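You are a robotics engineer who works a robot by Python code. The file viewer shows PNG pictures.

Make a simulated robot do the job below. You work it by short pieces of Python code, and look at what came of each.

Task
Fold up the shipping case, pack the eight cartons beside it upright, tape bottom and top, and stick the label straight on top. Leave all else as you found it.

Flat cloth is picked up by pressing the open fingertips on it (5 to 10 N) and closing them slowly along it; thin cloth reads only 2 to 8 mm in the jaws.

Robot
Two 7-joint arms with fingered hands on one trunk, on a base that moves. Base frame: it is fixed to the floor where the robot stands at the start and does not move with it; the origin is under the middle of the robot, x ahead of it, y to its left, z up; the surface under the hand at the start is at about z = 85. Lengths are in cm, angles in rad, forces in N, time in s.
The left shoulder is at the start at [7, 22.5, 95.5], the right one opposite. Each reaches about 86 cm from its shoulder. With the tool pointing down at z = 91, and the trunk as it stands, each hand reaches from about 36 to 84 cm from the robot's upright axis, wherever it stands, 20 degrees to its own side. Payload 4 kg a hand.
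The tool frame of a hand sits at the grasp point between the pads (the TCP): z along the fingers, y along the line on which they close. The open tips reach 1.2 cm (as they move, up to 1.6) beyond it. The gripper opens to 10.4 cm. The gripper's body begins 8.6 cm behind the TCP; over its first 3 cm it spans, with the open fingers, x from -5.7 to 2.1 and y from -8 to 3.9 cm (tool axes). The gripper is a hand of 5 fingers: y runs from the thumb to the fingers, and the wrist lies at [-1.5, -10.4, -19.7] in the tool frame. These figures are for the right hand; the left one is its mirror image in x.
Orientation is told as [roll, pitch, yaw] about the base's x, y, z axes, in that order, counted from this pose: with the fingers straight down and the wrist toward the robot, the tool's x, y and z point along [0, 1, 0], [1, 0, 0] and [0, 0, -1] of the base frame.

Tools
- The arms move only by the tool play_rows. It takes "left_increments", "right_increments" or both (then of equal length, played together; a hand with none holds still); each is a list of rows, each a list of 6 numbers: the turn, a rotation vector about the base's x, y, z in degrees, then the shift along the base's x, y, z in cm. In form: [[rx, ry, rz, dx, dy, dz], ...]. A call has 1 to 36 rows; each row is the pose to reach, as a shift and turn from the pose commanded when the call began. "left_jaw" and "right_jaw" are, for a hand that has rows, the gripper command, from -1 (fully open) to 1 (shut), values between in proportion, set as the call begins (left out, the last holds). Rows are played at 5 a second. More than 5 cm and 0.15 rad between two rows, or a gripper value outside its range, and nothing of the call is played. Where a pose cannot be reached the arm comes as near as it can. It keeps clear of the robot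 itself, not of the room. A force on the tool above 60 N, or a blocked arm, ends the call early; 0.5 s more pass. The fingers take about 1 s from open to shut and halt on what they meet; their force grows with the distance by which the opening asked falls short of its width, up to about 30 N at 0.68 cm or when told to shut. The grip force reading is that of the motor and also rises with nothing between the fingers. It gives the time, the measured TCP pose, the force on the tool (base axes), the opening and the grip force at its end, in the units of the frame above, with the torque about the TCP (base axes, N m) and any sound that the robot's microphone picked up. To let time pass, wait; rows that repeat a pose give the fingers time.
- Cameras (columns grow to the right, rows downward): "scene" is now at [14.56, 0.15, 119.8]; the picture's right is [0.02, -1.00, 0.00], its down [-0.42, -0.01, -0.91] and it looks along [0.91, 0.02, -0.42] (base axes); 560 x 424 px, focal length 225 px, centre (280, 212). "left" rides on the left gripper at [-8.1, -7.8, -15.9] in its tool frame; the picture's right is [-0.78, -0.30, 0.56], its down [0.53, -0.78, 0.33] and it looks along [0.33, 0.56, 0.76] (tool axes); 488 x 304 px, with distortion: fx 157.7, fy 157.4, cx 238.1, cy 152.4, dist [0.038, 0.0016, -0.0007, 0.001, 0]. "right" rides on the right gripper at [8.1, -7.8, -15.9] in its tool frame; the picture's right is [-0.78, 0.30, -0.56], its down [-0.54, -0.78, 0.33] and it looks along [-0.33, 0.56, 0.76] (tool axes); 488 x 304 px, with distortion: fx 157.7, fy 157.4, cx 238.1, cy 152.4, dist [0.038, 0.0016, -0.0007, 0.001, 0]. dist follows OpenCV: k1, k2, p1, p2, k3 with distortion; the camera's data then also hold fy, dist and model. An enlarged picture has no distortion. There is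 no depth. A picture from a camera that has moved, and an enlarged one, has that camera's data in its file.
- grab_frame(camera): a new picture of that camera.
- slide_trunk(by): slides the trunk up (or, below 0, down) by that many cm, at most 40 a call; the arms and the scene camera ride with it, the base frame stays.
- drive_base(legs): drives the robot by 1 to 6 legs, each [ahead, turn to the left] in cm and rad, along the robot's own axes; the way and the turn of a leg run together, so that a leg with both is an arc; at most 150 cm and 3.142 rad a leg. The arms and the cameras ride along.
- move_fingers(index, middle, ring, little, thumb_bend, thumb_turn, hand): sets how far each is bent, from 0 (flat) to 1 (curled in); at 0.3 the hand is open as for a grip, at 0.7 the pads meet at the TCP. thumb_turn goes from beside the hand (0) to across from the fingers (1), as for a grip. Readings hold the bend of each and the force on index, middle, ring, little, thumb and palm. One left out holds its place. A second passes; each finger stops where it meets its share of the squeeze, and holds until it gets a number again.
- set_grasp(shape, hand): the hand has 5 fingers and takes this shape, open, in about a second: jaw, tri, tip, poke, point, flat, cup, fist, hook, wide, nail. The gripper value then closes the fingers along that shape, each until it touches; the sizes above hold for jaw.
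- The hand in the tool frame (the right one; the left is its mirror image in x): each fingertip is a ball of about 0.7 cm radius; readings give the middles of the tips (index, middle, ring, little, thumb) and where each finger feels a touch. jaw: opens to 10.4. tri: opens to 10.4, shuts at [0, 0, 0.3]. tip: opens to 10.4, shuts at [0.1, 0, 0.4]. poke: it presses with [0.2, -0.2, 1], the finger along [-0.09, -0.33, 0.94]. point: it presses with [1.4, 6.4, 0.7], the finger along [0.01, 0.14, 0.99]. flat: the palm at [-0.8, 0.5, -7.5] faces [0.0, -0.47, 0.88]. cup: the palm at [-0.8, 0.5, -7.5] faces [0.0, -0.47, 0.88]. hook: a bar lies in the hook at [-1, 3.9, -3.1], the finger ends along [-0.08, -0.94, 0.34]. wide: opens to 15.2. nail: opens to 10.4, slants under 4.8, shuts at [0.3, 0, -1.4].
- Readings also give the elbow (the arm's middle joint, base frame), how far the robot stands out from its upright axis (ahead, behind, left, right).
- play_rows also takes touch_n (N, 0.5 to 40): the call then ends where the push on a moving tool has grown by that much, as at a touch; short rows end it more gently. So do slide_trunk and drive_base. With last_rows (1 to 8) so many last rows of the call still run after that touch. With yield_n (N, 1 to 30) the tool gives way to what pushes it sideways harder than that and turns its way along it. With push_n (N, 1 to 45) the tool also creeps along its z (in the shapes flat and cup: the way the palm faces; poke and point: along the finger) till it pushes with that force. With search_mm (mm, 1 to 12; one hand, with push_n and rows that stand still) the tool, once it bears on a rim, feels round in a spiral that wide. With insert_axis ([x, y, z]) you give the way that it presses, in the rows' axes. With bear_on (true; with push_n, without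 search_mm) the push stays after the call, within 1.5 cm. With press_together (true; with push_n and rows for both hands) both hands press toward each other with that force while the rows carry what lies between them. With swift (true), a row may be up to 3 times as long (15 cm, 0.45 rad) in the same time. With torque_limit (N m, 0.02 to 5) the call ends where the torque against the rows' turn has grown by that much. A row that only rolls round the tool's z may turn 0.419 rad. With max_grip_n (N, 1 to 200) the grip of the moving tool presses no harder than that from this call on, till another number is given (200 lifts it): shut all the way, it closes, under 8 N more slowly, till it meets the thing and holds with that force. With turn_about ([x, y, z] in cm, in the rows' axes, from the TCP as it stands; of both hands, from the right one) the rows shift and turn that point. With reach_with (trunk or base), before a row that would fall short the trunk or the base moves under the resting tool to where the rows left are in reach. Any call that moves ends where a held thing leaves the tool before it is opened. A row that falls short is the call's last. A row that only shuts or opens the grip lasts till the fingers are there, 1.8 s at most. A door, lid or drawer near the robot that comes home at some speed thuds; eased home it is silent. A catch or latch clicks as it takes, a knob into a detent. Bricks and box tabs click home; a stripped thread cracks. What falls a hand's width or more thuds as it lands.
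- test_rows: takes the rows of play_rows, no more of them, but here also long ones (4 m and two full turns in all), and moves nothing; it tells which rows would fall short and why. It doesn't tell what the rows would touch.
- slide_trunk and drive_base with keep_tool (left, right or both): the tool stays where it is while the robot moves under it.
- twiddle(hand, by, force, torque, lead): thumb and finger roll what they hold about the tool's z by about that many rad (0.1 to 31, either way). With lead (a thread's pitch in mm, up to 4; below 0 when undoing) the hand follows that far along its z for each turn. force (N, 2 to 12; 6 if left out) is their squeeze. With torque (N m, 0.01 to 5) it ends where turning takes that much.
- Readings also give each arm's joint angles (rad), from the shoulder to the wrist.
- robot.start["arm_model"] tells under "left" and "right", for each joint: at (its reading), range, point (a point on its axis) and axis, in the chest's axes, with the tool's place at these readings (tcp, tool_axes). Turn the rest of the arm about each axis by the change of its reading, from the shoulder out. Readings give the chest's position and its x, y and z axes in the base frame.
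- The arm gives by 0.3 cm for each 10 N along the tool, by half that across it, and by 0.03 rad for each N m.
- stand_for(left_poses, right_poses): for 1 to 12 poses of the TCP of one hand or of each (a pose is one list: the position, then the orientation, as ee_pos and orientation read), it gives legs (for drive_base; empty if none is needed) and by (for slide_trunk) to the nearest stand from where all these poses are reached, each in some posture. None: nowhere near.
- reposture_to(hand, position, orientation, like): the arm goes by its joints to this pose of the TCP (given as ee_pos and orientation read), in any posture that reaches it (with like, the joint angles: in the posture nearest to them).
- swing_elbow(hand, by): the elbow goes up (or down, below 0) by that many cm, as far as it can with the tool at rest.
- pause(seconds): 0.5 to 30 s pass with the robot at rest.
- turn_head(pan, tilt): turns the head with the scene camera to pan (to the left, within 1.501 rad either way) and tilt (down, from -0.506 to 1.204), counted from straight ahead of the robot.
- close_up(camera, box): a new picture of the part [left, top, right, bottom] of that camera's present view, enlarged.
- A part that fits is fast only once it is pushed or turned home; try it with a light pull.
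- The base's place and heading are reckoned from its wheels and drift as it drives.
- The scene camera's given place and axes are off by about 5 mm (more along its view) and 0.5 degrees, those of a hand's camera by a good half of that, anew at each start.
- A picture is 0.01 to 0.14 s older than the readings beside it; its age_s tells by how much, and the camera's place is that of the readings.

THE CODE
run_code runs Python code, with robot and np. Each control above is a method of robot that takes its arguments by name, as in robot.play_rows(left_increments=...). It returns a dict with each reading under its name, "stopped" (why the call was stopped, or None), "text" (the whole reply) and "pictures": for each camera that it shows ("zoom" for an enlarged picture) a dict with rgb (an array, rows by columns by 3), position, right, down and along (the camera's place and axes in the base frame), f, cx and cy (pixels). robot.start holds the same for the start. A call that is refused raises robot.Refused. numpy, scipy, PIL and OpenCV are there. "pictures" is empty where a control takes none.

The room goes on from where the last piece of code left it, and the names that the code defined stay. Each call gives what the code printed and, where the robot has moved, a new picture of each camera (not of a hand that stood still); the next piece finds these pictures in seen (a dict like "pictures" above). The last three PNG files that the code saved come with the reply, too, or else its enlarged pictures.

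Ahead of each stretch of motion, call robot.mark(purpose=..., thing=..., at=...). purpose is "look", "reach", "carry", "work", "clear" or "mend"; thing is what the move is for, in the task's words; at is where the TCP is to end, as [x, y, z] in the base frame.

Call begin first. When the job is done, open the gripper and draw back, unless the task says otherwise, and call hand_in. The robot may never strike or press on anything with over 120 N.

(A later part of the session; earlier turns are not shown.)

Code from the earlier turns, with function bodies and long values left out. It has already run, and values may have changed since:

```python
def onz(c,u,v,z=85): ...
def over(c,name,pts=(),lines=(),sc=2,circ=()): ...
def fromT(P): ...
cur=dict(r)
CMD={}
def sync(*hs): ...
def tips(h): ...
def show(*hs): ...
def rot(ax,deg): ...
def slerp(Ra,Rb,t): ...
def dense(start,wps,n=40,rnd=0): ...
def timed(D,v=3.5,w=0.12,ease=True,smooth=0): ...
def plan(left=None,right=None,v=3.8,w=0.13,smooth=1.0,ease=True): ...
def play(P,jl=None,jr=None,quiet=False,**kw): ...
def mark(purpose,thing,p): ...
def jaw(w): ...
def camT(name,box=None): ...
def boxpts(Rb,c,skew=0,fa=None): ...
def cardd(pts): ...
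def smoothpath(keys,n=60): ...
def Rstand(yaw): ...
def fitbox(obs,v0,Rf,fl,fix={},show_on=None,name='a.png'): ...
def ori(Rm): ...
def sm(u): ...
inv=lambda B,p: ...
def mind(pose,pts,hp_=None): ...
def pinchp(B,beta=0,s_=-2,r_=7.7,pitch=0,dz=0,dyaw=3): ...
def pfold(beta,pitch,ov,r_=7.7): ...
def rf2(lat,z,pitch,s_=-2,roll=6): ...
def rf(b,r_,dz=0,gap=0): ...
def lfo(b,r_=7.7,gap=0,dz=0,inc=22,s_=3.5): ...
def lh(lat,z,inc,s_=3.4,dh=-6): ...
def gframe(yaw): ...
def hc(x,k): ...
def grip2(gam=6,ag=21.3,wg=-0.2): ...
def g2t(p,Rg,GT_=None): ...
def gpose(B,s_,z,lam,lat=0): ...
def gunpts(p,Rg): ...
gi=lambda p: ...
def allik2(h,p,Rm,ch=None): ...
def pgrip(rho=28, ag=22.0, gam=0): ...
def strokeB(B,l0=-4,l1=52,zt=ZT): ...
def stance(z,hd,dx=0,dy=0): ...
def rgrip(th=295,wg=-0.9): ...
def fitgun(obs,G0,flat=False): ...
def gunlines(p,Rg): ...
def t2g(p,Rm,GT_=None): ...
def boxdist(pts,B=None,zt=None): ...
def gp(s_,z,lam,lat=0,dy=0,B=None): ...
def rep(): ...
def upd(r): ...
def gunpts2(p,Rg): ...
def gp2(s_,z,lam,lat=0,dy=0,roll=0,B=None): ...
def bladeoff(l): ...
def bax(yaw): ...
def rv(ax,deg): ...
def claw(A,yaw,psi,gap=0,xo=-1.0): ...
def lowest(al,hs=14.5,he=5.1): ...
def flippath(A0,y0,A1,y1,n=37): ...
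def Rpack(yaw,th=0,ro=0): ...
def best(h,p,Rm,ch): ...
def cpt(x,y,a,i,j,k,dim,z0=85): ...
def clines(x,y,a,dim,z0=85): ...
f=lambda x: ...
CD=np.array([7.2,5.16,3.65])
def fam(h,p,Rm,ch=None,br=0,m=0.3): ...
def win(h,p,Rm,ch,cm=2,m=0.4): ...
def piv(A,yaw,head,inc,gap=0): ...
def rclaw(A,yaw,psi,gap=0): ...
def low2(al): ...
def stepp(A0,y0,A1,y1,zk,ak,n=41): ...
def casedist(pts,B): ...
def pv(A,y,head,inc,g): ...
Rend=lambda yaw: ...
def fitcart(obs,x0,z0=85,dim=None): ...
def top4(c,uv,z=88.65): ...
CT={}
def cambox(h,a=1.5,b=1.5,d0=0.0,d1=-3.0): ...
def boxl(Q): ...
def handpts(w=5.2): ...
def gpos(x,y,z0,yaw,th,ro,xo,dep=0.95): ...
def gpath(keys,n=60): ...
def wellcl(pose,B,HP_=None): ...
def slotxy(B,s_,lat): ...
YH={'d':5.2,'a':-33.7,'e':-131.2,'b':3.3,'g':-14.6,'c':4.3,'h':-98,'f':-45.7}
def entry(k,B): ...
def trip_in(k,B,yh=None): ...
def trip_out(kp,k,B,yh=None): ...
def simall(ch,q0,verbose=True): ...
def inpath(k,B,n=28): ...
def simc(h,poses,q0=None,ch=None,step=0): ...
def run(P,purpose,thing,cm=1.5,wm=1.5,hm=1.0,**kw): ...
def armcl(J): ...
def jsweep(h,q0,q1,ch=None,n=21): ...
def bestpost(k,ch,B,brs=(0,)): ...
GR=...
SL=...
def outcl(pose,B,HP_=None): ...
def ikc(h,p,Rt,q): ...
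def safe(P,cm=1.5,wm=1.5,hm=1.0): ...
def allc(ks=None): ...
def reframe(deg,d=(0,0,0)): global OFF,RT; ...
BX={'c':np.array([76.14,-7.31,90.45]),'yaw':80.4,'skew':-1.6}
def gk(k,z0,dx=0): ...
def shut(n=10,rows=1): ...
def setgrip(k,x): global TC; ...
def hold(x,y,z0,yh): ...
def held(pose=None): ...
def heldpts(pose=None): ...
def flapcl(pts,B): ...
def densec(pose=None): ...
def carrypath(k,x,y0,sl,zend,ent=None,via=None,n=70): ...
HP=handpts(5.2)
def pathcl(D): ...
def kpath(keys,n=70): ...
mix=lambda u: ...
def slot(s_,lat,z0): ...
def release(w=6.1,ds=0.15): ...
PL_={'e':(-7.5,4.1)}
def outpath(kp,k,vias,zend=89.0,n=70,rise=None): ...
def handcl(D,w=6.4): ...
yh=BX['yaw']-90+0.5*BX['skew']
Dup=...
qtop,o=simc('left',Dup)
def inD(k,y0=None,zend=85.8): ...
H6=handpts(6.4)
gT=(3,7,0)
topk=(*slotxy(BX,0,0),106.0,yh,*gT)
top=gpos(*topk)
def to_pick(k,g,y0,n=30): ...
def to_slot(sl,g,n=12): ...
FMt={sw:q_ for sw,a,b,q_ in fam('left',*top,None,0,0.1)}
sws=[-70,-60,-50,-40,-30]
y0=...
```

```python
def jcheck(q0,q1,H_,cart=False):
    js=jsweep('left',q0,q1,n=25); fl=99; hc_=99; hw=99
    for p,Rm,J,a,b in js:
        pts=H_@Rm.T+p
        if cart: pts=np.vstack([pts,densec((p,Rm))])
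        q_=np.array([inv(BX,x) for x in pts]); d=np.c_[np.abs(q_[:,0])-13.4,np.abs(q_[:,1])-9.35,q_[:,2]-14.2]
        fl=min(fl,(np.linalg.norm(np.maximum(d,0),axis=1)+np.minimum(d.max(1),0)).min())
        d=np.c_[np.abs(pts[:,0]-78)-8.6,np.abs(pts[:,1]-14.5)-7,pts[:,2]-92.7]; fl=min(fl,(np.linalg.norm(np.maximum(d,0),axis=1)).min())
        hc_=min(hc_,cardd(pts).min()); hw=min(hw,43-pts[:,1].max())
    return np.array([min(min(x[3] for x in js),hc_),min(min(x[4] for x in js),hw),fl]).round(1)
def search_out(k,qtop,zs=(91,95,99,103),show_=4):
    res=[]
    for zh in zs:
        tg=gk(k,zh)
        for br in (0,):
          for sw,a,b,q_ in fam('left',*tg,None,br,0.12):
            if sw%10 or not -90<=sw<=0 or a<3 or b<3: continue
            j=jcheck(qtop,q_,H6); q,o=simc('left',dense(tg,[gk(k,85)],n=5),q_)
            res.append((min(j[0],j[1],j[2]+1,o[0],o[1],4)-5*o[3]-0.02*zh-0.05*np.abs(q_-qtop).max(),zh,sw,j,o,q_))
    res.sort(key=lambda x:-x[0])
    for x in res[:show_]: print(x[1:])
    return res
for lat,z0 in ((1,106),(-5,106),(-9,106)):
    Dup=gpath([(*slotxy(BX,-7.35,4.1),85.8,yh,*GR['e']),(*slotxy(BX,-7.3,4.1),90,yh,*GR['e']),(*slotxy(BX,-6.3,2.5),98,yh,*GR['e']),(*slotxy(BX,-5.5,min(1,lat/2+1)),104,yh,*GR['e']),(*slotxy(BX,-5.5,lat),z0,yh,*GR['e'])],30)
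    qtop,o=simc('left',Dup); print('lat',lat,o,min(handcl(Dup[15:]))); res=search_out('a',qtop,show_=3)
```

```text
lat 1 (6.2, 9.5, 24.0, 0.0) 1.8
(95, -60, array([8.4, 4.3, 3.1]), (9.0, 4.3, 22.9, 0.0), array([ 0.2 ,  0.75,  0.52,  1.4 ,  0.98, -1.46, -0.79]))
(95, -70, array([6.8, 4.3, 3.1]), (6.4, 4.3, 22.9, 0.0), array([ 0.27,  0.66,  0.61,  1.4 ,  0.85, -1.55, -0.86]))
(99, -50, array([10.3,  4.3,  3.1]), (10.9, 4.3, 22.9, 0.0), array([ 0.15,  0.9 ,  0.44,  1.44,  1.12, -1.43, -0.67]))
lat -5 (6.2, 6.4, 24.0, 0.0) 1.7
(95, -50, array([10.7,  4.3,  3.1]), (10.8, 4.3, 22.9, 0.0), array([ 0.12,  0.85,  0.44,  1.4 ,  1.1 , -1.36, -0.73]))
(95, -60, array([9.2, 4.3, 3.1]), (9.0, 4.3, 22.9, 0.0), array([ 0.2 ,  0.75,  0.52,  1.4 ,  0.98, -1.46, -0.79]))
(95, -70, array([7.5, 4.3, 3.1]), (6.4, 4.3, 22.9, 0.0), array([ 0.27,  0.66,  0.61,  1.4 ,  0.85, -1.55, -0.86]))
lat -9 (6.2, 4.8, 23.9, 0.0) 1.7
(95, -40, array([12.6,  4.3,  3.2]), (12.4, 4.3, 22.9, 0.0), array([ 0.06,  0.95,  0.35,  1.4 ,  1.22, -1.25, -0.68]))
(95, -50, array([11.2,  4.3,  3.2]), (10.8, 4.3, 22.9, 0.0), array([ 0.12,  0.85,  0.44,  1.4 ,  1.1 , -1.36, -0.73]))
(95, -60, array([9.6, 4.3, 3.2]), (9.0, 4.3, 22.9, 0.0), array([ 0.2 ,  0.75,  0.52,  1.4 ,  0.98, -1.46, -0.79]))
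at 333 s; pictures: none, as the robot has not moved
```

```python
def repos(tg,q_,purpose,thing,cart=False,H_=None,lim=(2.0,2.5,1.8)):
    j=jcheck(cur['left_joint angles'],q_,H6 if H_ is None else H_,cart); print('joint path card/wall/flap',j)
    if (j<np.array(lim)).any(): print('NOT PLAYED'); return None
    mark(purpose,thing,tg[0]); t0=cur['time']
    r=upd(robot.reposture_to(hand='left',position=[float(x) for x in fromT(tg[0])],orientation=ori(tg[1]),like=[float(x) for x in q_]))
    if r['stopped']: sync('left')
    else: CMD['left']=tg
    show('left'); print('took',round(cur['time']-t0,1),[l for l in r['text'].split('\n') if 'leant' in l]); return r
def qsw(tg,sw,br=0):
    f_=fam('left',*tg,None,br,0.1); return min(f_,key=lambda x:abs(x[0]-sw))[3]
def rise(kp,ztop=106,lat=1,s1=None):
    s_,la=PL_[kp]; g=GR[kp]; yh=BX['yaw']-90+0.5*BX['skew']; s1=min(max(s_,-5.5),2.5) if s1 is None else s1
    D=gpath([(*slotxy(BX,s_+0.15,la),85.8,yh,*g),(*slotxy(BX,s_+0.15,la),90,yh,*g),(*slotxy(BX,(s_+s1)/2,(la+lat)/2),98,yh,*g),(*slotxy(BX,s1,lat),ztop,yh,*g)],30)
    d0=CMD['left'][0]-D[0][0]; Rc_=CMD['left'][1]
    return [(p+d0*min(1,max(0,1.6-i/15)),Rc_) for i,(p,Rm) in enumerate(D)]
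D=rise('e'); print(handcl(D)[::3])
r=run(timed({'left':D},v=4,w=0.14),'clear','carton',wm=2.5)
cl=camT('left',[150,60,400,220]); over(cl,'a.png',lines=clines(*slotxy(BX,*PL_['e']),BX['yaw']-1,CD,85.8))
if r is not None and not r['stopped']:
    tg=gk('a',96); r=repos(tg,qsw(tg,-55),'reach','carton')
    cl=camT('left',[150,60,450,247]); over(cl,'b.png',lines=allc('abc'))
```

```text
[0.3, 0.3, 0.3, 0.3, 0.4, 0.8, 1.2, 1.6, 2.3, 3.5]
left 0.1 card/wall/hand/err (6.8, 9.5, 24.2, 0.0) q_end [ 1.29  1.01 -1.32  1.75  0.97 -0.97  1.05] 
l p [ 81.5   -8.25 109.04] err [-0.09 -0.11 -0.02] 0.3deg F [-0.68  0.2  -0.2 ] w 6.04 ff [0.0, 0.0, 0.0, 0.1, 0.0, 0.0] el [ 52.86  25.63 125.54] q [1.285, 1.004, -1.311, 1.749, 0.967, -0.974, 1.054]
joint path card/wall/flap [9.3 4.3 3.2]
l p [76.77 27.73 99.02] err [ 0.02 -0.04 -0.02] 0.2deg F [0.27 1.17 0.5 ] w 6.04 ff [0.0, 0.1, 0.0, 0.0, 0.0, 0.0] el [ 39.32  27.87 109.31] q [0.15, 0.829, 0.466, 1.412, 1.068, -1.408, -0.728]
took 3.5 []
at 339 s; pictures: scene, left, a.png, b.png
```

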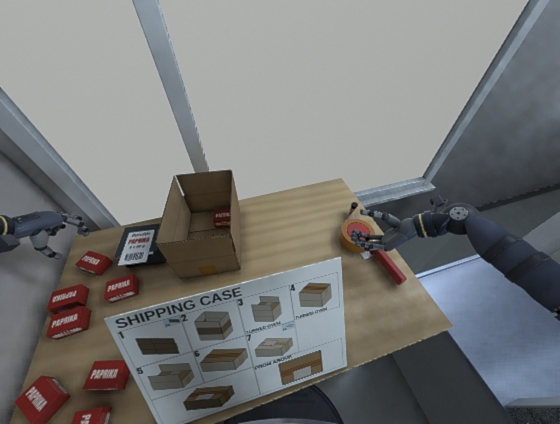

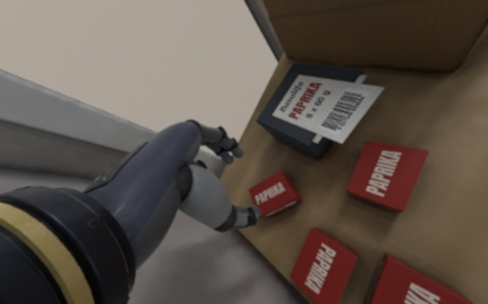

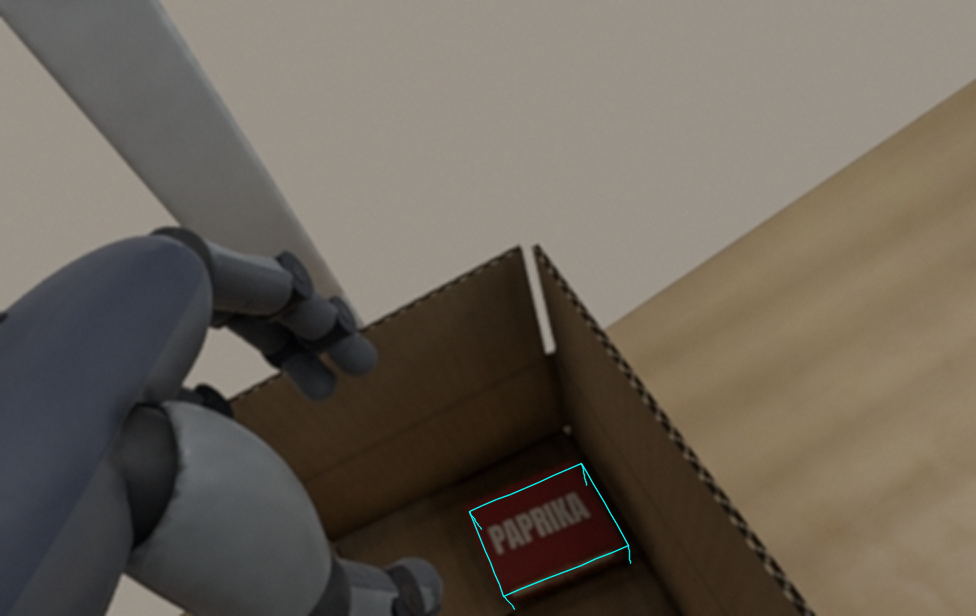

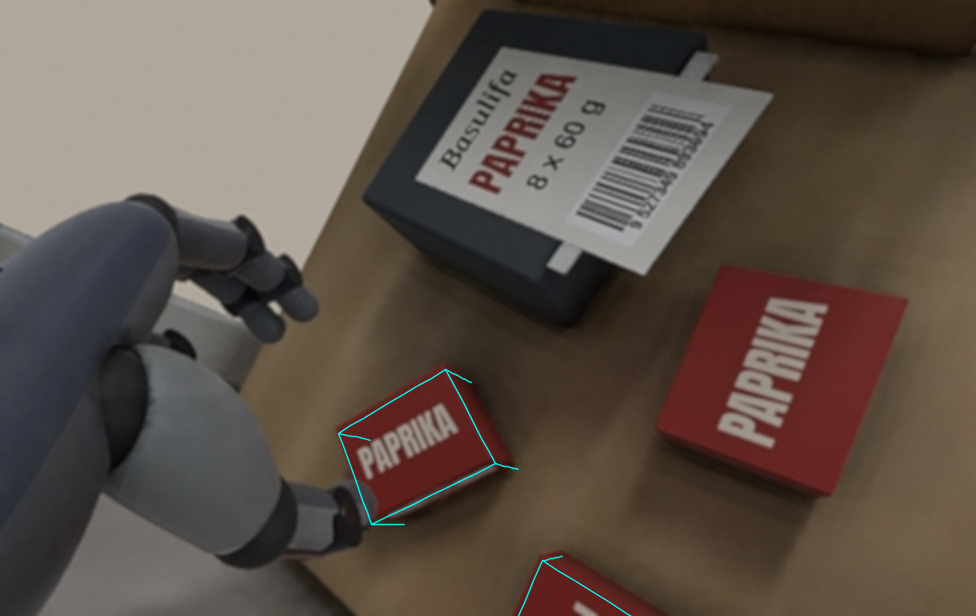

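```python
LB1=cl
print('label',[onz(cl,u/2,v/2,92.65) for u,v in ((503,47),(773,95),(645,274),(416,178))])
print('disp top',[onz(cl,u/2,v/2,92.5) for u,v in ((364,198),(548,268),(485,12))],'bottom',onz(cl,570/2,328/2,85))
print(top4(cl,[(722,266),(908,299),(831,492),(657,428)]),CT['d'])
xa=top4(cl,[(339,434),(445,369),(495,464),(373,524)]); print(xa)
H7=handpts(6.8); tg=gk('a',85); pts=H7@tg[1].T+tg[0]; print(pts[pts[:,2]<94][np.argsort(pts[pts[:,2]<94][:,1])[:4]])
```

```text
label [array([81.  ,  9.08, 92.65]), array([69.65, 10.75, 92.65]), array([70.65, 18.24, 92.65]), array([82.1 , 16.63, 92.65])]
disp top [array([84.77, 18.34, 92.5 ]), array([73.99, 19.05, 92.5 ]), array([83.17,  6.94, 92.5 ])] bottom [74.41 19.78 85.  ]
[66.37 19.18 94.6   7.12  5.15  0.65] [66.26 19.38 95.58  7.21  5.16 -0.3 ]
[77.61 29.11 56.73  7.13  5.14 -0.  ]
[[80.55 23.36 92.97]
 [80.38 23.66 89.97]
 [80.04 24.04 87.63]
 [79.47 24.46 86.93]]
at 339 s; pictures: none, as the robot has not moved
```

```python
def grasp(k,w=6.8,dy=0.15,v=2.6):
    global y0
    YH[k]=YH[k]+((CT[k][2]-90-YH[k]+90)%180-90)
    fw=rot('z',YH[k])@[1.,0,0]; t1=gk(k,89.5); t2=gk(k,85.1)
    P=plan(left=[(t1[0]+dy*fw,t1[1]),(t2[0]+dy*fw,t2[1])],v=v)
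    r=run(P,'reach','carton',wm=2.0,jl=jaw(w))
    if r is None or r['stopped']: return None
    r=shut(14,2)
    tp=tips('left'); mid=((tp[0]+tp[1])/2+tp[4])/2; x=np.array(CT[k][:3],float); d=(mid[:2]-x[:2])@fw[:2]; x[:2]+=d*fw[:2]
    print('shift',round(d,2),'depth',(88.65-tp[[0,1,4],2]).round(2)); y0=setgrip(k,x); CT[k]=x
    return r
def search_in(k,ent,down,zs=(91,95,99,103),show_=3,ztop=107.5):
    res=[]; x=CT[k]; tg=slot(*ent,ztop)
    for zh in zs:
        lift=dense(CMD['left'],[hold(x[0],x[1],zh,y0)],n=8); q1,o1=simc('left',lift)
        for sw,a,b,q_ in fam('left',*tg,None,0,0.12):
            if sw%10 or not -40<=sw<=10 or a<3 or b<3: continue
            j=jcheck(q1,q_,HP,True); q,o=simc('left',down,q_)
            res.append((min(j[0],j[1],j[2]+1,o[0]-1,o[1],o1[1],3.5)-5*o[3]-0.02*zh-0.05*np.abs(q_-q1).max(),zh,sw,j,o1[1],o,q_))
    res.sort(key=lambda x:-x[0])
    for x in res[:show_]: print(x[1:])
    return res
CT['a']=(xa[:3]+CT['a'][:3])/2; CT['d']=np.array([66.33,19.25,95])
r=grasp('a')
ent=(-5.5,-2.5)
def downpath(keys,n=30): return [slot(*k_) for k_ in smoothpath(keys,n)]
down=downpath([(*ent,107.5),(-6.0,-3.3,100),(-6.9,-4.1,92),(-7.3,-4.3,85.85)])
print(pathcl(down)[::3])
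res=search_in('a',ent,down)
cl=camT('left',[150,60,400,220]); over(cl,'a.png',lines=boxl(heldpts()))
```

```text
left 0.1 card/wall/hand/err (10.3, 4.3, 22.9, 0.0) q_end [ 0.13  0.71  0.41  1.22  1.03 -1.21 -0.9 ] 
l p [76.72 27.6  87.94] err [-0.14 -0.08 -0.2 ] 0.2deg F [ 0.49 -0.07  0.2 ] w 6.6 ff [0.0, 0.0, 0.0, 0.0, 0.0, 0.0] el [ 38.56  25.45 106.66] q [0.133, 0.716, 0.408, 1.211, 1.04, -1.199, -0.915]
l p [76.75 27.62 87.99] err [-0.12 -0.06 -0.15] 0.2deg F [-0.27 -0.47  0.5 ] w 4.59 ff [6.5, 6.2, 0.0, 0.0, 12.7, 0.0] el [ 38.56  25.45 106.66] q [0.134, 0.717, 0.408, 1.211, 1.04, -1.199, -0.913]
grip 13.9 4.59 [[-0.85, 2.95, 0.4], [0.8, 3.03, 0.43], [-0.01, -3.13, 0.26]]
shift 0.02 depth [1.11 1.05 0.92]
TC [ 0.07 -1.73  2.99] yh -33.46149383583118
[4.0, 2.7, 2.4, 2.1, 1.9, 1.5, 1.3, 1.1, 0.9, 0.8]
(103, 10, array([9.3, 4.4, 2.7]), 4.4, (9.9, 13.7, 24.8, 0.0), array([ 1.76,  0.85, -1.84,  1.68,  1.08, -1.12,  1.08]))
(103, 0, array([9.4, 4.4, 2.3]), 4.4, (8.3, 13.3, 24.8, 0.0), array([ 1.57,  0.87, -1.57,  1.68,  1.  , -1.24,  1.01]))
(103, -10, array([9.1, 4.4, 1.6]), 4.4, (6.6, 13.5, 24.8, 0.0), array([ 1.38,  0.85, -1.3 ,  1.68,  0.91, -1.35,  0.93]))
at 342 s; pictures: scene, left, a.png
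```

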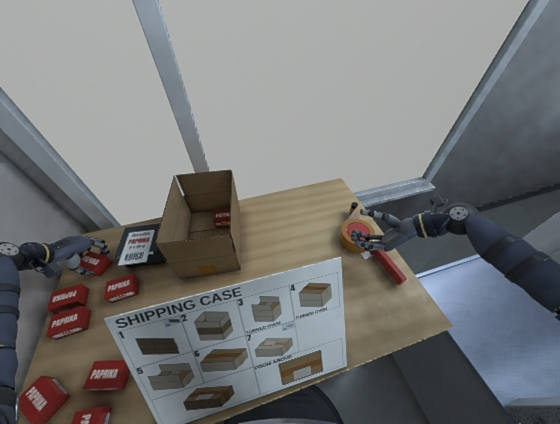

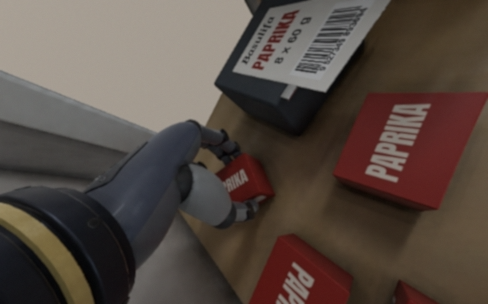

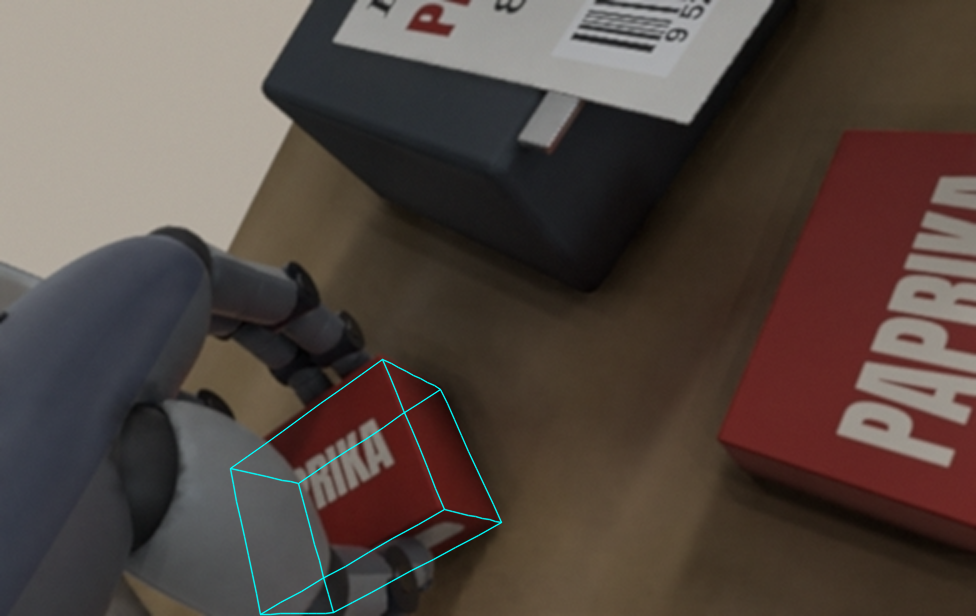

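```python
def lift(k,xy,z0=105.5):
    x=CT[k]; D=kpath([(x[0],x[1],85,y0),(x[0],x[1],91,y0),((x[0]*0.6+xy[0]*0.4),(x[1]*0.6+xy[1]*0.4),98,y0),(*xy,z0,y0)],30)
    d0=CMD['left'][0]-D[0][0]; D=[(p+d0*max(0,1-i/10),Rm) for i,(p,Rm) in enumerate(D)]
    print('lift flap',min(pathcl(D)))
    return run(timed({'left':D},v=4,w=0.14),'carry','carton into the case',wm=2.5)
r=lift('a',(77.5,24))
if r is not None and not r['stopped']:
    tg=slot(*ent,107.5); r=repos(tg,qsw(tg,0),'carry','carton into the case',cart=True,H_=HP)
if r is not None and not r['stopped']:
    cl=camT('left',[150,60,400,220]); over(cl,'a.png',lines=boxl(heldpts())+clines(*slotxy(BX,*PL_['e']),BX['yaw']-1,CD,85.8))
    cg=camT('scene',[140,130,280,290]); over(cg,'b.png',lines=boxpts(Rstand(BX['yaw']),BX['c'],BX['skew'])[1])
```

```text
lift flap 17.5
left 0.1 card/wall/hand/err (10.8, 4.4, 21.9, 0.0) q_end [ 0.28  0.9   0.39  1.62  1.08 -1.58 -0.46] 
l p [ 76.65  22.37 108.67] err [ 0.05 -0.15  0.18] 0.1deg F [ 0.55  0.32 -0.5 ] w 4.57 ff [7.0, 6.5, 0.0, 0.0, 13.4, 0.1] el [ 41.8   28.54 111.74] q [0.279, 0.894, 0.396, 1.62, 1.068, -1.585, -0.468]
joint path card/wall/flap [9.1 6.6 2.9]
l p [ 81.77  -7.51 110.48] err [ 0.11 -0.04 -0.01] 0.2deg F [-0.79  0.11 -0.3 ] w 4.56 ff [6.9, 6.3, 0.0, 0.0, 13.2, 0.0] el [ 55.77  21.65 129.21] q [1.539, 0.871, -1.518, 1.681, 0.998, -1.26, 0.984]
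took 3.6 []
at 347 s; pictures: scene, left, a.png, b.png
```

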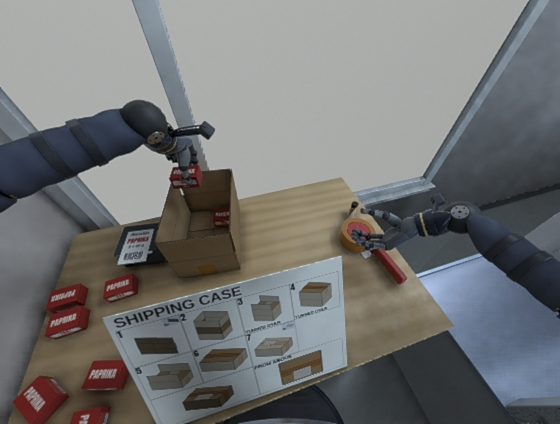

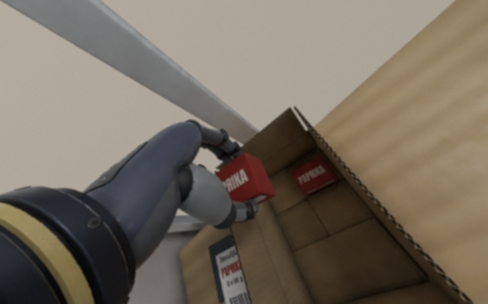

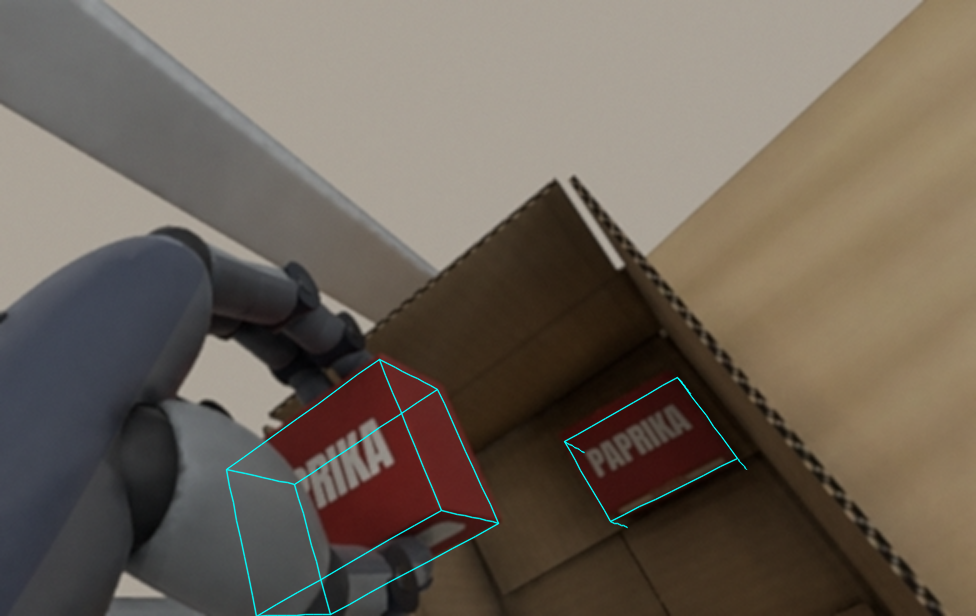

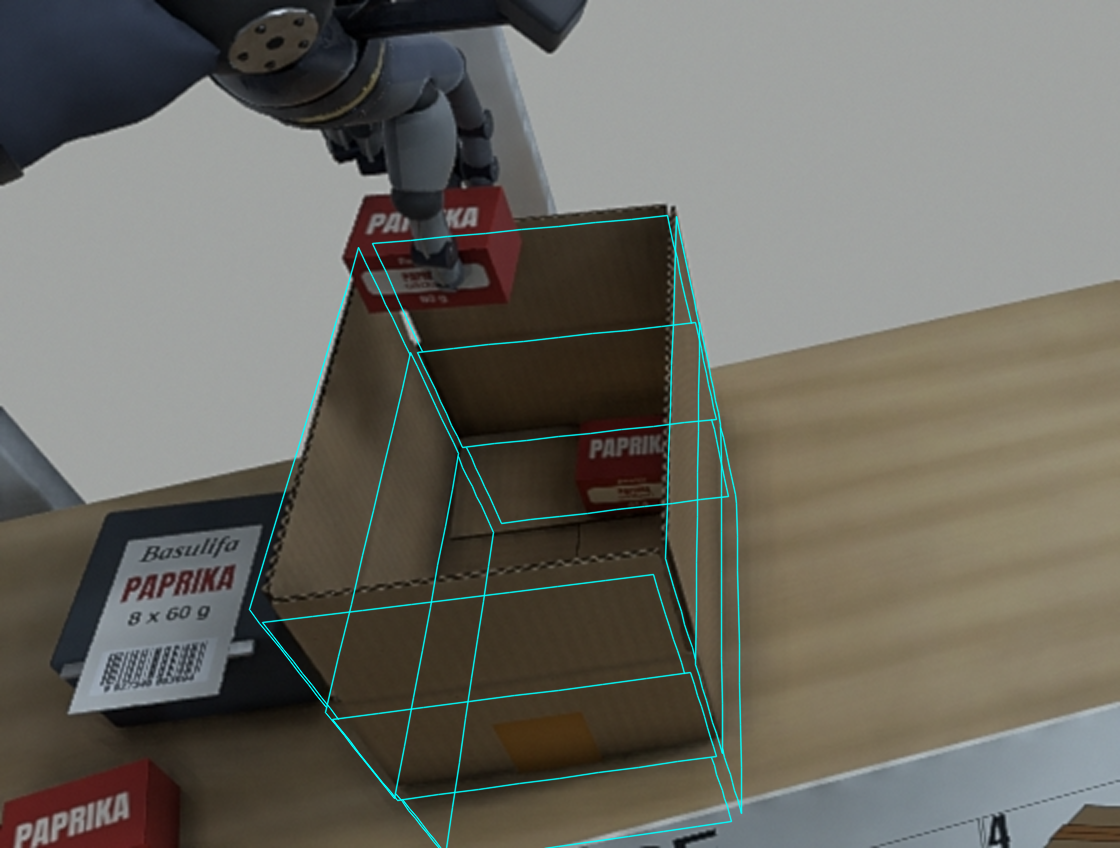

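```python
v,Pn=fitbox([(('y+',1,-1,'t'),cg,677,206),(('y-',1,1,'t'),cg,261,590),(('y+',1,1,'t'),cg,668,535),(('y+',-1,1,'w'),cg,724,746),(('y+',1,1,'w'),cg,700,652),(('y-',1,1,'w'),cg,335,705),(('x+',1,-1,'t'),cg,272,602),(('x+',1,1,'t'),cg,658,552),(('x-',1,1,'t'),cg,667,205),(('y+',1,-1,'ti'),cl,571,179),(('x-',1,1,'ti'),cl,558,182)],[76.5,-7,90.45,80,-1.7,0,0,0,0,0,0],Rstand,[('y-',1),('y+',1),('x+',1),('x-',1)],fix={2:90.5,7:1.9,8:-0.4,9:0.4},show_on=cg)
Bn={'c':v[:3],'yaw':v[3]}
x=top4(cl,[(563,437),(676,375),(737,455),(609,517)],89.5); print(inv(Bn,[x[0],x[1],89]),x)
print('floor',[inv(Bn,onz(cl,u/2,w/2,85.8)) for u,w in ((508,593),(622,528),(758,455),(663,335))])
```

```text
fit [76.6  -7.61 90.5  81.   -1.71 -0.25  1.29  1.9  -0.4   0.4  -3.15] res 2.6
[-7.22  4.02 -1.5 ] [ 83.11 -12.71  78.99   7.16   5.19   1.56]
floor [array([-4.4 , -8.46, -4.7 ]), array([-4.66, -0.02, -4.7 ]), array([-4.72,  8.42, -4.7 ]), array([-13.53,   8.48,  -4.7 ])]
at 347 s; pictures: a.png
```

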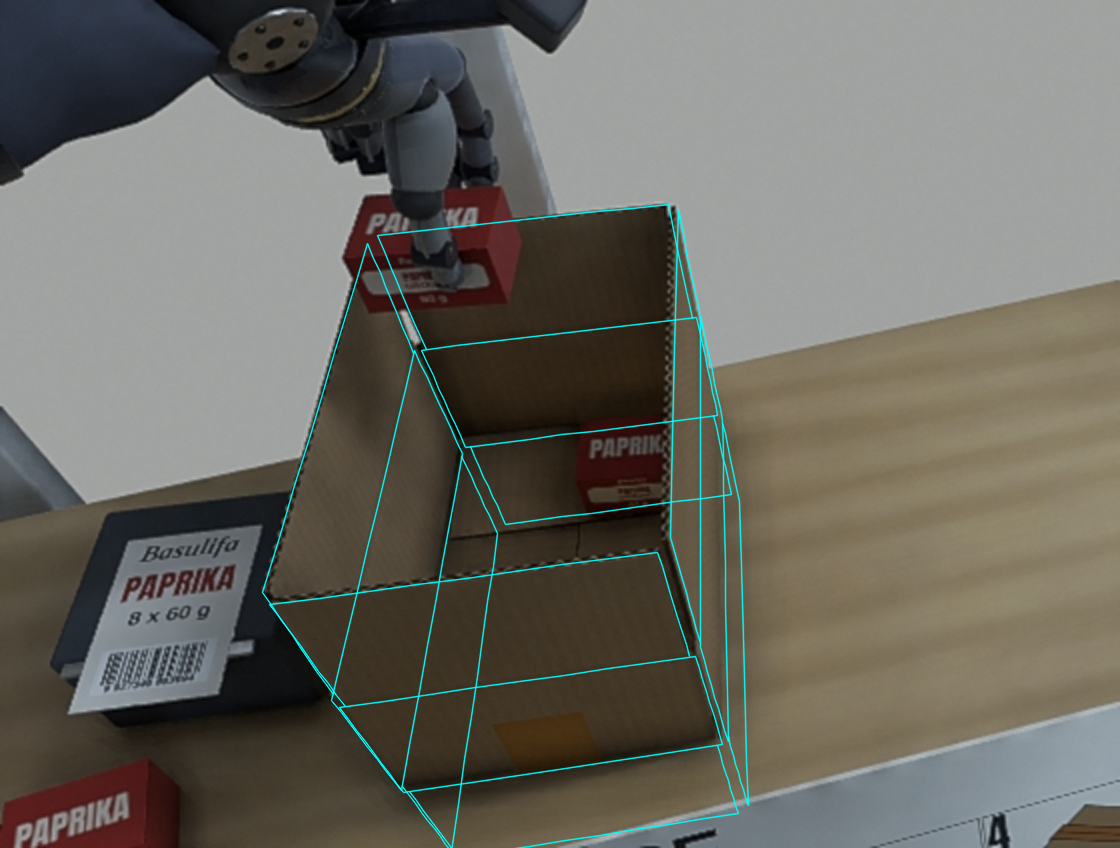

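```python
BX={'c':np.array([76.62,-7.58,90.45]),'yaw':80.8,'skew':-1.7}; PL_['e']=(-7.3,4.05)
def place(k,keys,v=3.2,vlast=1.2,nlast=None,**kw):
    D=downpath(keys,50); d0=CMD['left'][0]-D[0][0]; R0_=CMD['left'][1]
    D=[(p+d0*max(0,1-i/15),slerp(R0_,Rm,min(1,i/15))) for i,(p,Rm) in enumerate(D)]
    print('flap',pathcl(D)[::5])
    i0=next(i for i,x in enumerate(D) if held(x)[0][2]<keys[-1][2]+3.2)
    Pa=timed({'left':D[:i0+1]},v=v,ease=False); Pb=timed({'left':D[i0:]},v=vlast,ease=False)
    r=run({'left':Pa['left']+Pb['left']},'carry','carton into the case',wm=2.5,**kw)
    if r is not None: print('carton at',inv(BX,held()[0])[:2],held()[0][2])
    PL_[k]=keys[-1][:2]; return r
r=place('a',[(*inv(BX,held()[0])[:2],107.5),(-5.8,-3.4,100),(-6.7,-4.1,92),(-7.0,-4.25,85.9)])
cl=camT('left',[150,60,400,220]); over(cl,'a.png',lines=boxl(heldpts())+clines(*slotxy(BX,*PL_['e']),BX['yaw']-1,CD,85.8))
```

```text
flap [3.9, 2.6, 2.3, 2.1, 1.8, 1.6, 1.4, 1.3, 1.2, 1.1]
left 0.1 card/wall/hand/err (7.7, 13.4, 25.1, 0.0) q_end [ 1.19  0.75 -1.64  1.38  0.69 -0.86  1.13] 
l p [83.85 -6.43 88.94] err [-0.   -0.22  0.05] 0.2deg F [ 0.66  0.41 -0.7 ] w 4.56 ff [6.9, 6.4, 0.0, 0.1, 13.4, 0.1] el [ 55.89  18.68 120.2 ] q [1.178, 0.747, -1.618, 1.372, 0.696, -0.866, 1.115]
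carton at [-6.9  -4.02] 85.94677982407974
at 350 s; pictures: scene, left, a.png
```

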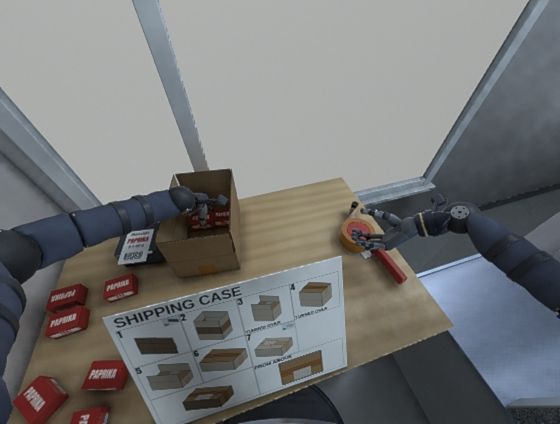

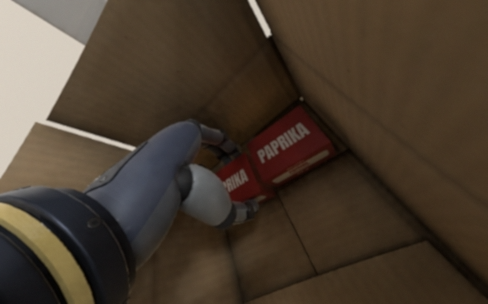

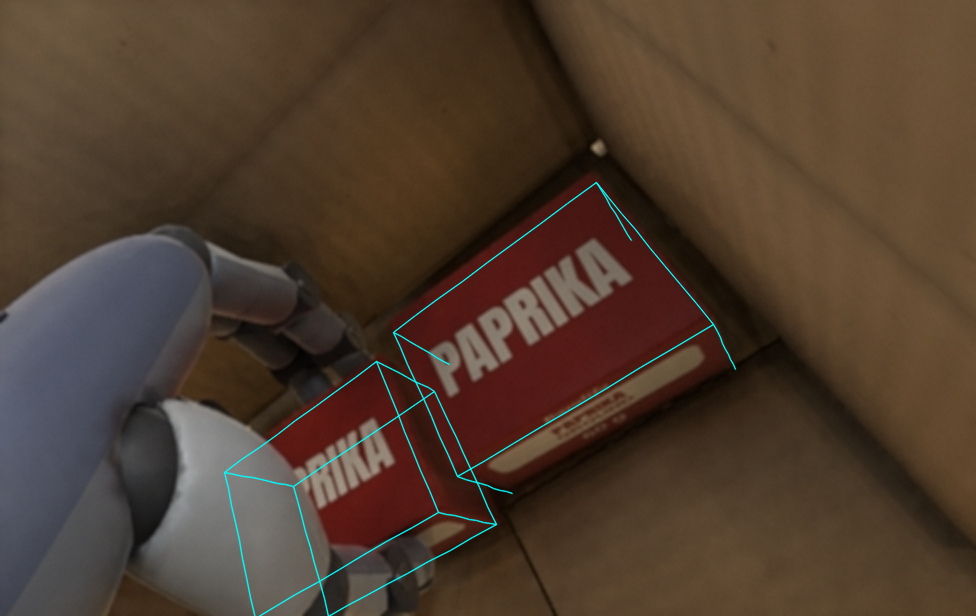

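```python
def release(w=6.1,ds=0.15,dz=-0.15):
    p,Rm=CMD['left']; es=bax(BX['yaw'])[0]
    mark('clear','carton',p); return play({'left':[(p+es*ds*t+[0,0,dz],Rm) for t in (0.5,1)]},jl=jaw(w),quiet=True)
def leave(kp,k,zs=(91,95,99,103),**kw):
    release(); D=rise(kp,**kw); print('rise flap',min(handcl(D)))
    r=run(timed({'left':D},v=4.2,w=0.14),'clear','carton',wm=2.5)
    if r is None or r['stopped']: return None
    global ctop,cgtop
    ctop=camT('left',[130,50,430,237]); over(ctop,'a.png',lines=[l for j in PL_ for l in clines(*slotxy(BX,*PL_[j]),BX['yaw']-1,CD,85.8)])
    cgtop=camT('scene',[140,130,280,290]); over(cgtop,'b.png',lines=boxpts(Rstand(BX['yaw']),BX['c'],BX['skew'])[1])
    return search_out(k,np.array(cur['left_joint angles']),zs,show_=3) if k else r
PL_['a']=(-6.9,-4.05); YH['d']=5.0
res=leave('a','d',lat=-2)
```

```text
rise flap 0.8
left 0.1 card/wall/hand/err (8.4, 14.0, 25.2, 0.0) q_end [ 1.5   0.85 -1.51  1.66  0.96 -1.25  1.  ] 
l p [ 82.1   -8.   108.98] err [ 0.07  0.07 -0.06] 0.1deg F [ 0.04 -0.41 -0.2 ] w 6.12 ff [0.0, 0.0, 0.1, 0.0, 0.0, 0.0] el [ 55.88  20.97 128.92] q [1.531, 0.848, -1.545, 1.66, 0.977, -1.237, 1.011]
(103, -60, array([5.2, 9.5, 3.2]), (9.9, 9.5, 12.4, 0.0), array([-0.1 ,  0.64,  0.77,  2.11,  0.89, -1.67,  0.28]))
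(103, -70, array([ 3.7, 12.3,  3.2]), (6.0, 12.3, 12.4, 0.0), array([ 0.03,  0.53,  0.79,  2.11,  0.8 , -1.78,  0.17]))
(99, -70, array([ 2.7, 12.3,  2.4]), (5.8, 12.3, 12.4, 0.0), array([-0.03,  0.45,  0.79,  2.08,  0.75, -1.68,  0.1 ]))
at 352 s; pictures: scene, left, a.png, b.png
```

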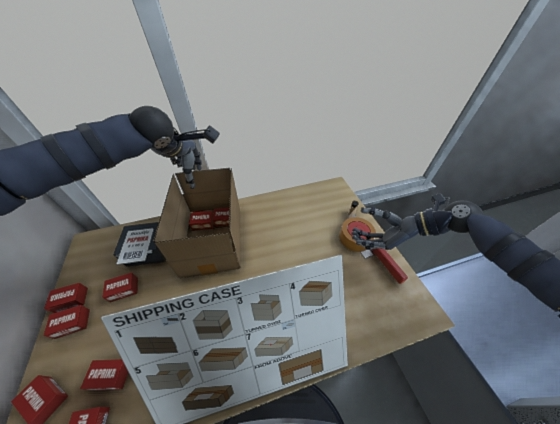

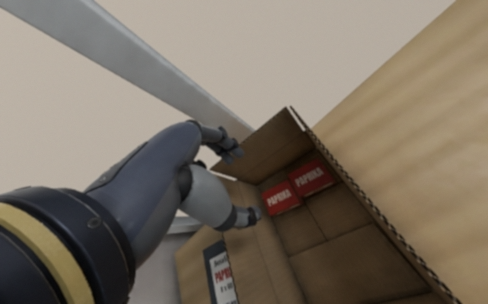

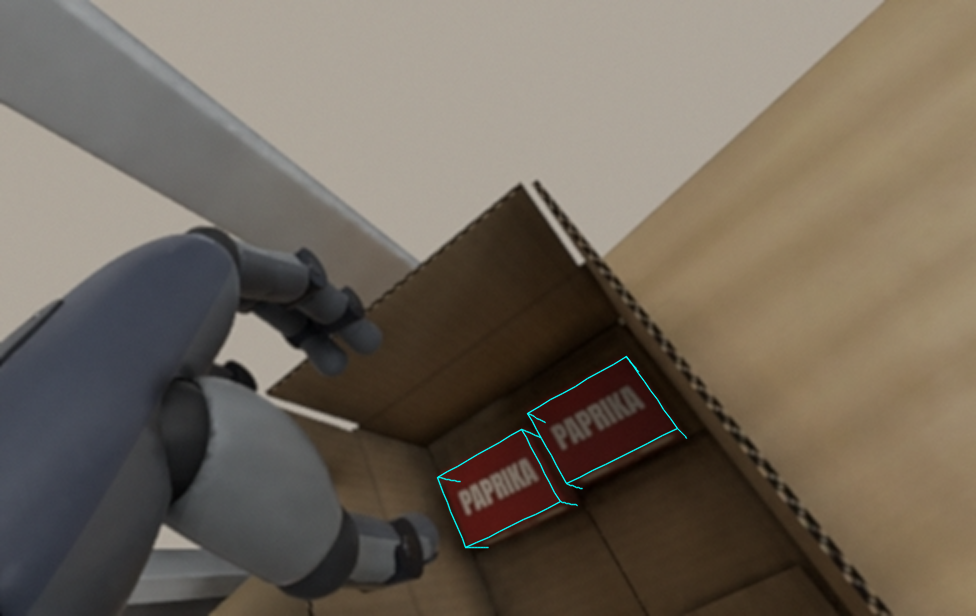

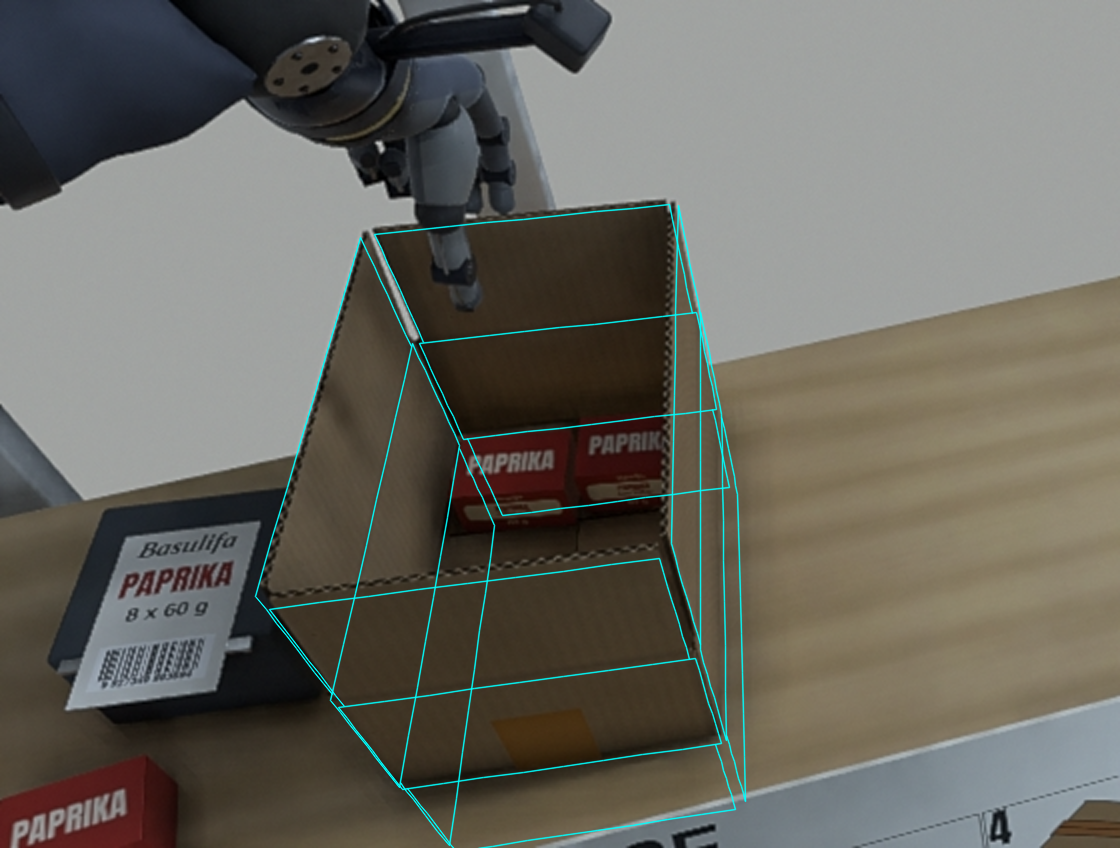

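```python
def fetch(k,zh,sw,box=[150,60,450,247]):
    global cl
    tg=gk(k,zh); r=repos(tg,qsw(tg,sw),'reach','carton')
    if r is not None:
        cl=camT('left',box); over(cl,'a.png',lines=allc([j for j in CT if j not in PL_]))
    return r
r=fetch('d',103,-55)
```

```text
joint path card/wall/flap [5.9 7.8 2. ]
l p [ 66.22  20.45 106.09] err [-0.01  0.11  0.03] 0.1deg F [-0.42 -0.14 -0.7 ] w 6.09 ff [0.0, 0.0, 0.0, 0.1, 0.1, 0.0] el [ 28.76  30.84 108.85] q [-0.339, 0.812, 0.764, 2.107, 1.021, -1.443, 0.428]
took 4.2 []
at 356 s; pictures: scene, left, a.png
```

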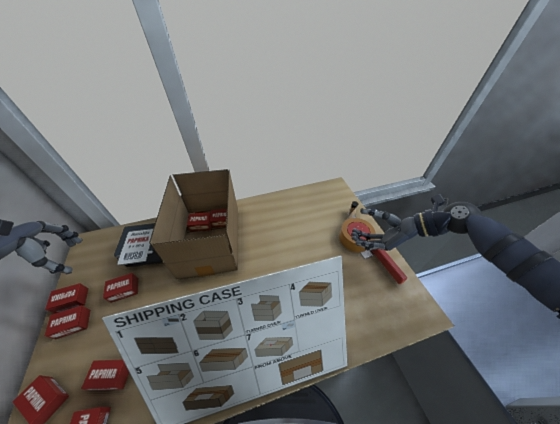

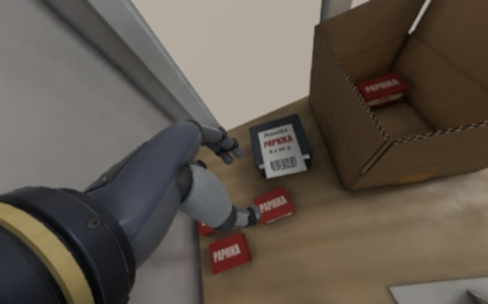

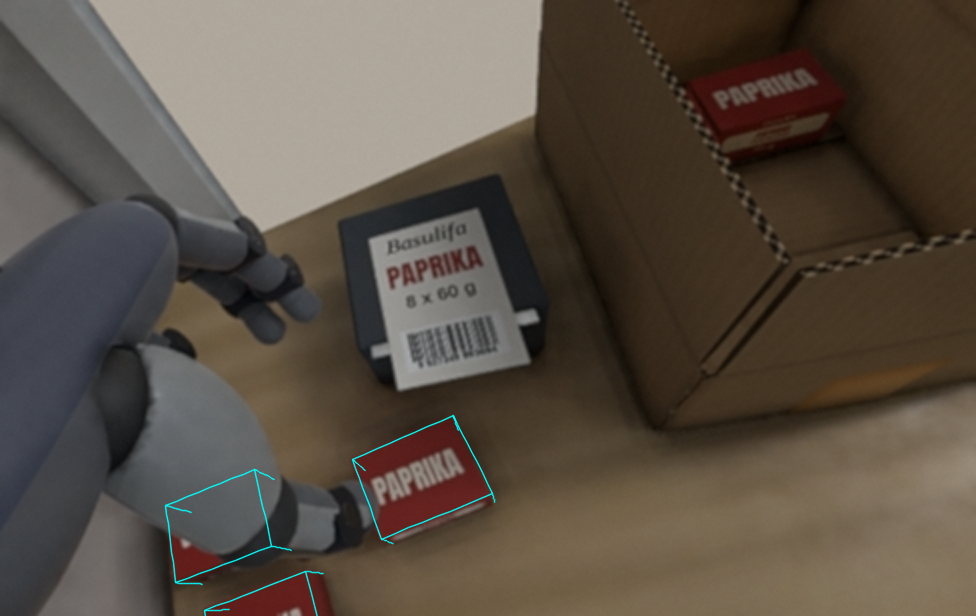

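```python
LB2=cl
cg=camT('scene',[140,160,280,290]); over(cg,'b.png',lines=boxpts(Rstand(BX['yaw']),BX['c'],BX['skew'])[1])
print(qsw(tg if False else gk('d',103),-55))
print(r['text'])
```

```text
[-0.17  0.68  0.76  2.11  0.93 -1.6   0.32]
time: 356.3
left_ee_pos: [62.75, 29.8, 106.09]
left_orientation: [-0.26, -0.001, 0.231]
left_contact_force: [-0.4, -0.2, -0.7]
left_torque: [0.02, 0.01, -0.01]
left_width: 6.09
left_grip_force: 0.1
left_shape: tri
left_bend: [0.47, 0.47, 0.95, 0.96, 0.46, 0.99]
left_finger forces: [0.0, 0.0, 0.0, 0.1, 0.1, 0.0]
left_fingertips: [[-0.85, 3.71, 0.46], [0.91, 3.78, 0.41], [2.41, -0.74, -5.54], [3.64, -0.76, -6.14], [0.1, -3.89, 0.31]]
left_joint angles: [-0.339, 0.812, 0.764, 2.107, 1.021, -1.443, 0.428]
left_elbow: [24.19, 34.76, 108.85]
right_ee_pos: [66.16, -40.99, 100.02]
right_orientation: [-1.576, 1.331, 2.57]
right_contact_force: [0.2, -0.4, -0.2]
right_torque: [0.01, 0.01, -0.01]
right_width: 6.01
right_grip_force: 0.0
right_shape: wide
right_bend: [0.47, 0.46, 0.47, 0.47, 0.48, 1.0]
right_finger forces: [0.1, 0.0, 0.1, 0.1, 0.1, 0.0]
right_fingertips: [[0.61, 3.67, 0.45], [-1.19, 3.77, 0.44], [-2.67, 3.83, 0.06], [-4.13, 3.77, -1.12], [0.06, -3.73, 0.32]]
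right_joint angles: [0.532, 0.991, -0.724, 1.578, 1.967, -1.025, 2.176]
right_elbow: [25.83, -63.1, 114.29]
trunk travel left (down, up): [-79.6, 14.4]
robot x, y, heading: [15.48, -11.55, -0.154]
stands out: [56.3, 27.0, 56.7, 57.0]
chest position: [15.8, -11.57, 130.17]
chest axes: [[0.9879, -0.155, -0.0001], [0.155, 0.9879, -0.0001], [0.0001, 0.0001, 1.0]]
head pan, tilt: [0.002, 0.848]
stops so far: 3
at 356 s; pictures: b.png
```

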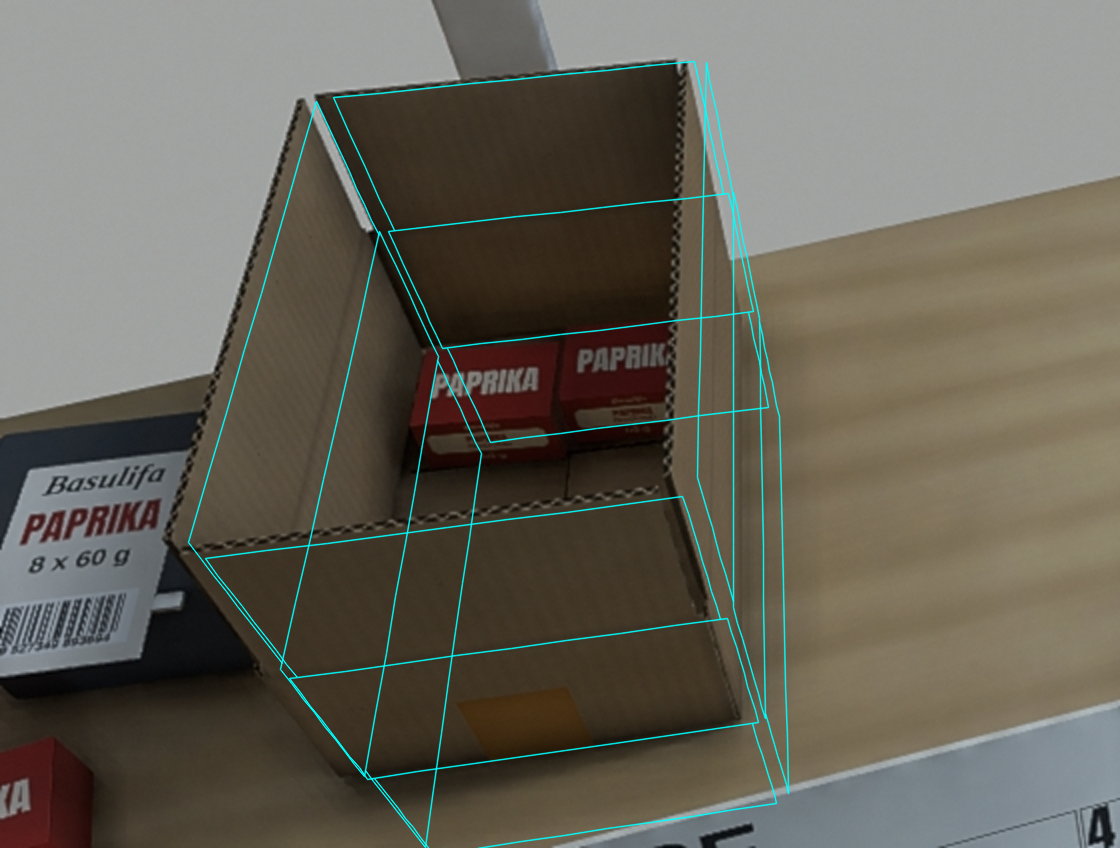

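```python
qt=[1.531,0.848,-1.545,1.66,0.977,-1.237,1.011]
print('actual path',jcheck(qt,cur['left_joint angles'],H6))
v,Pn=fitbox([(('y-',1,-1,'t'),cg,299,101),(('y+',1,-1,'t'),cg,688,61),(('y-',1,1,'t'),cg,163,535),(('y+',1,1,'t'),cg,671,474),(('y+',-1,1,'w'),cg,743,716),(('y+',1,1,'w'),cg,708,608),(('y-',1,1,'w'),cg,255,668),(('x+',1,-1,'t'),cg,179,554),(('x+',1,1,'t'),cg,657,493),(('x-',1,-1,'t'),cg,317,94),(('x-',1,1,'t'),cg,676,60)],[76.5,-7,90.45,80,-1.7,0,0,0,0,0,0],Rstand,[('y-',1),('y+',1),('x+',1),('x-',1)],fix={2:90.45,5:0,6:0},show_on=cg)
```

```text
actual path [ 7.4  4.1 -0.4]
fit [77.02 -6.68 90.45 80.51 -1.73  0.    0.    0.36 -0.17  0.36 -0.25] res 1.7
at 356 s; pictures: a.png
```

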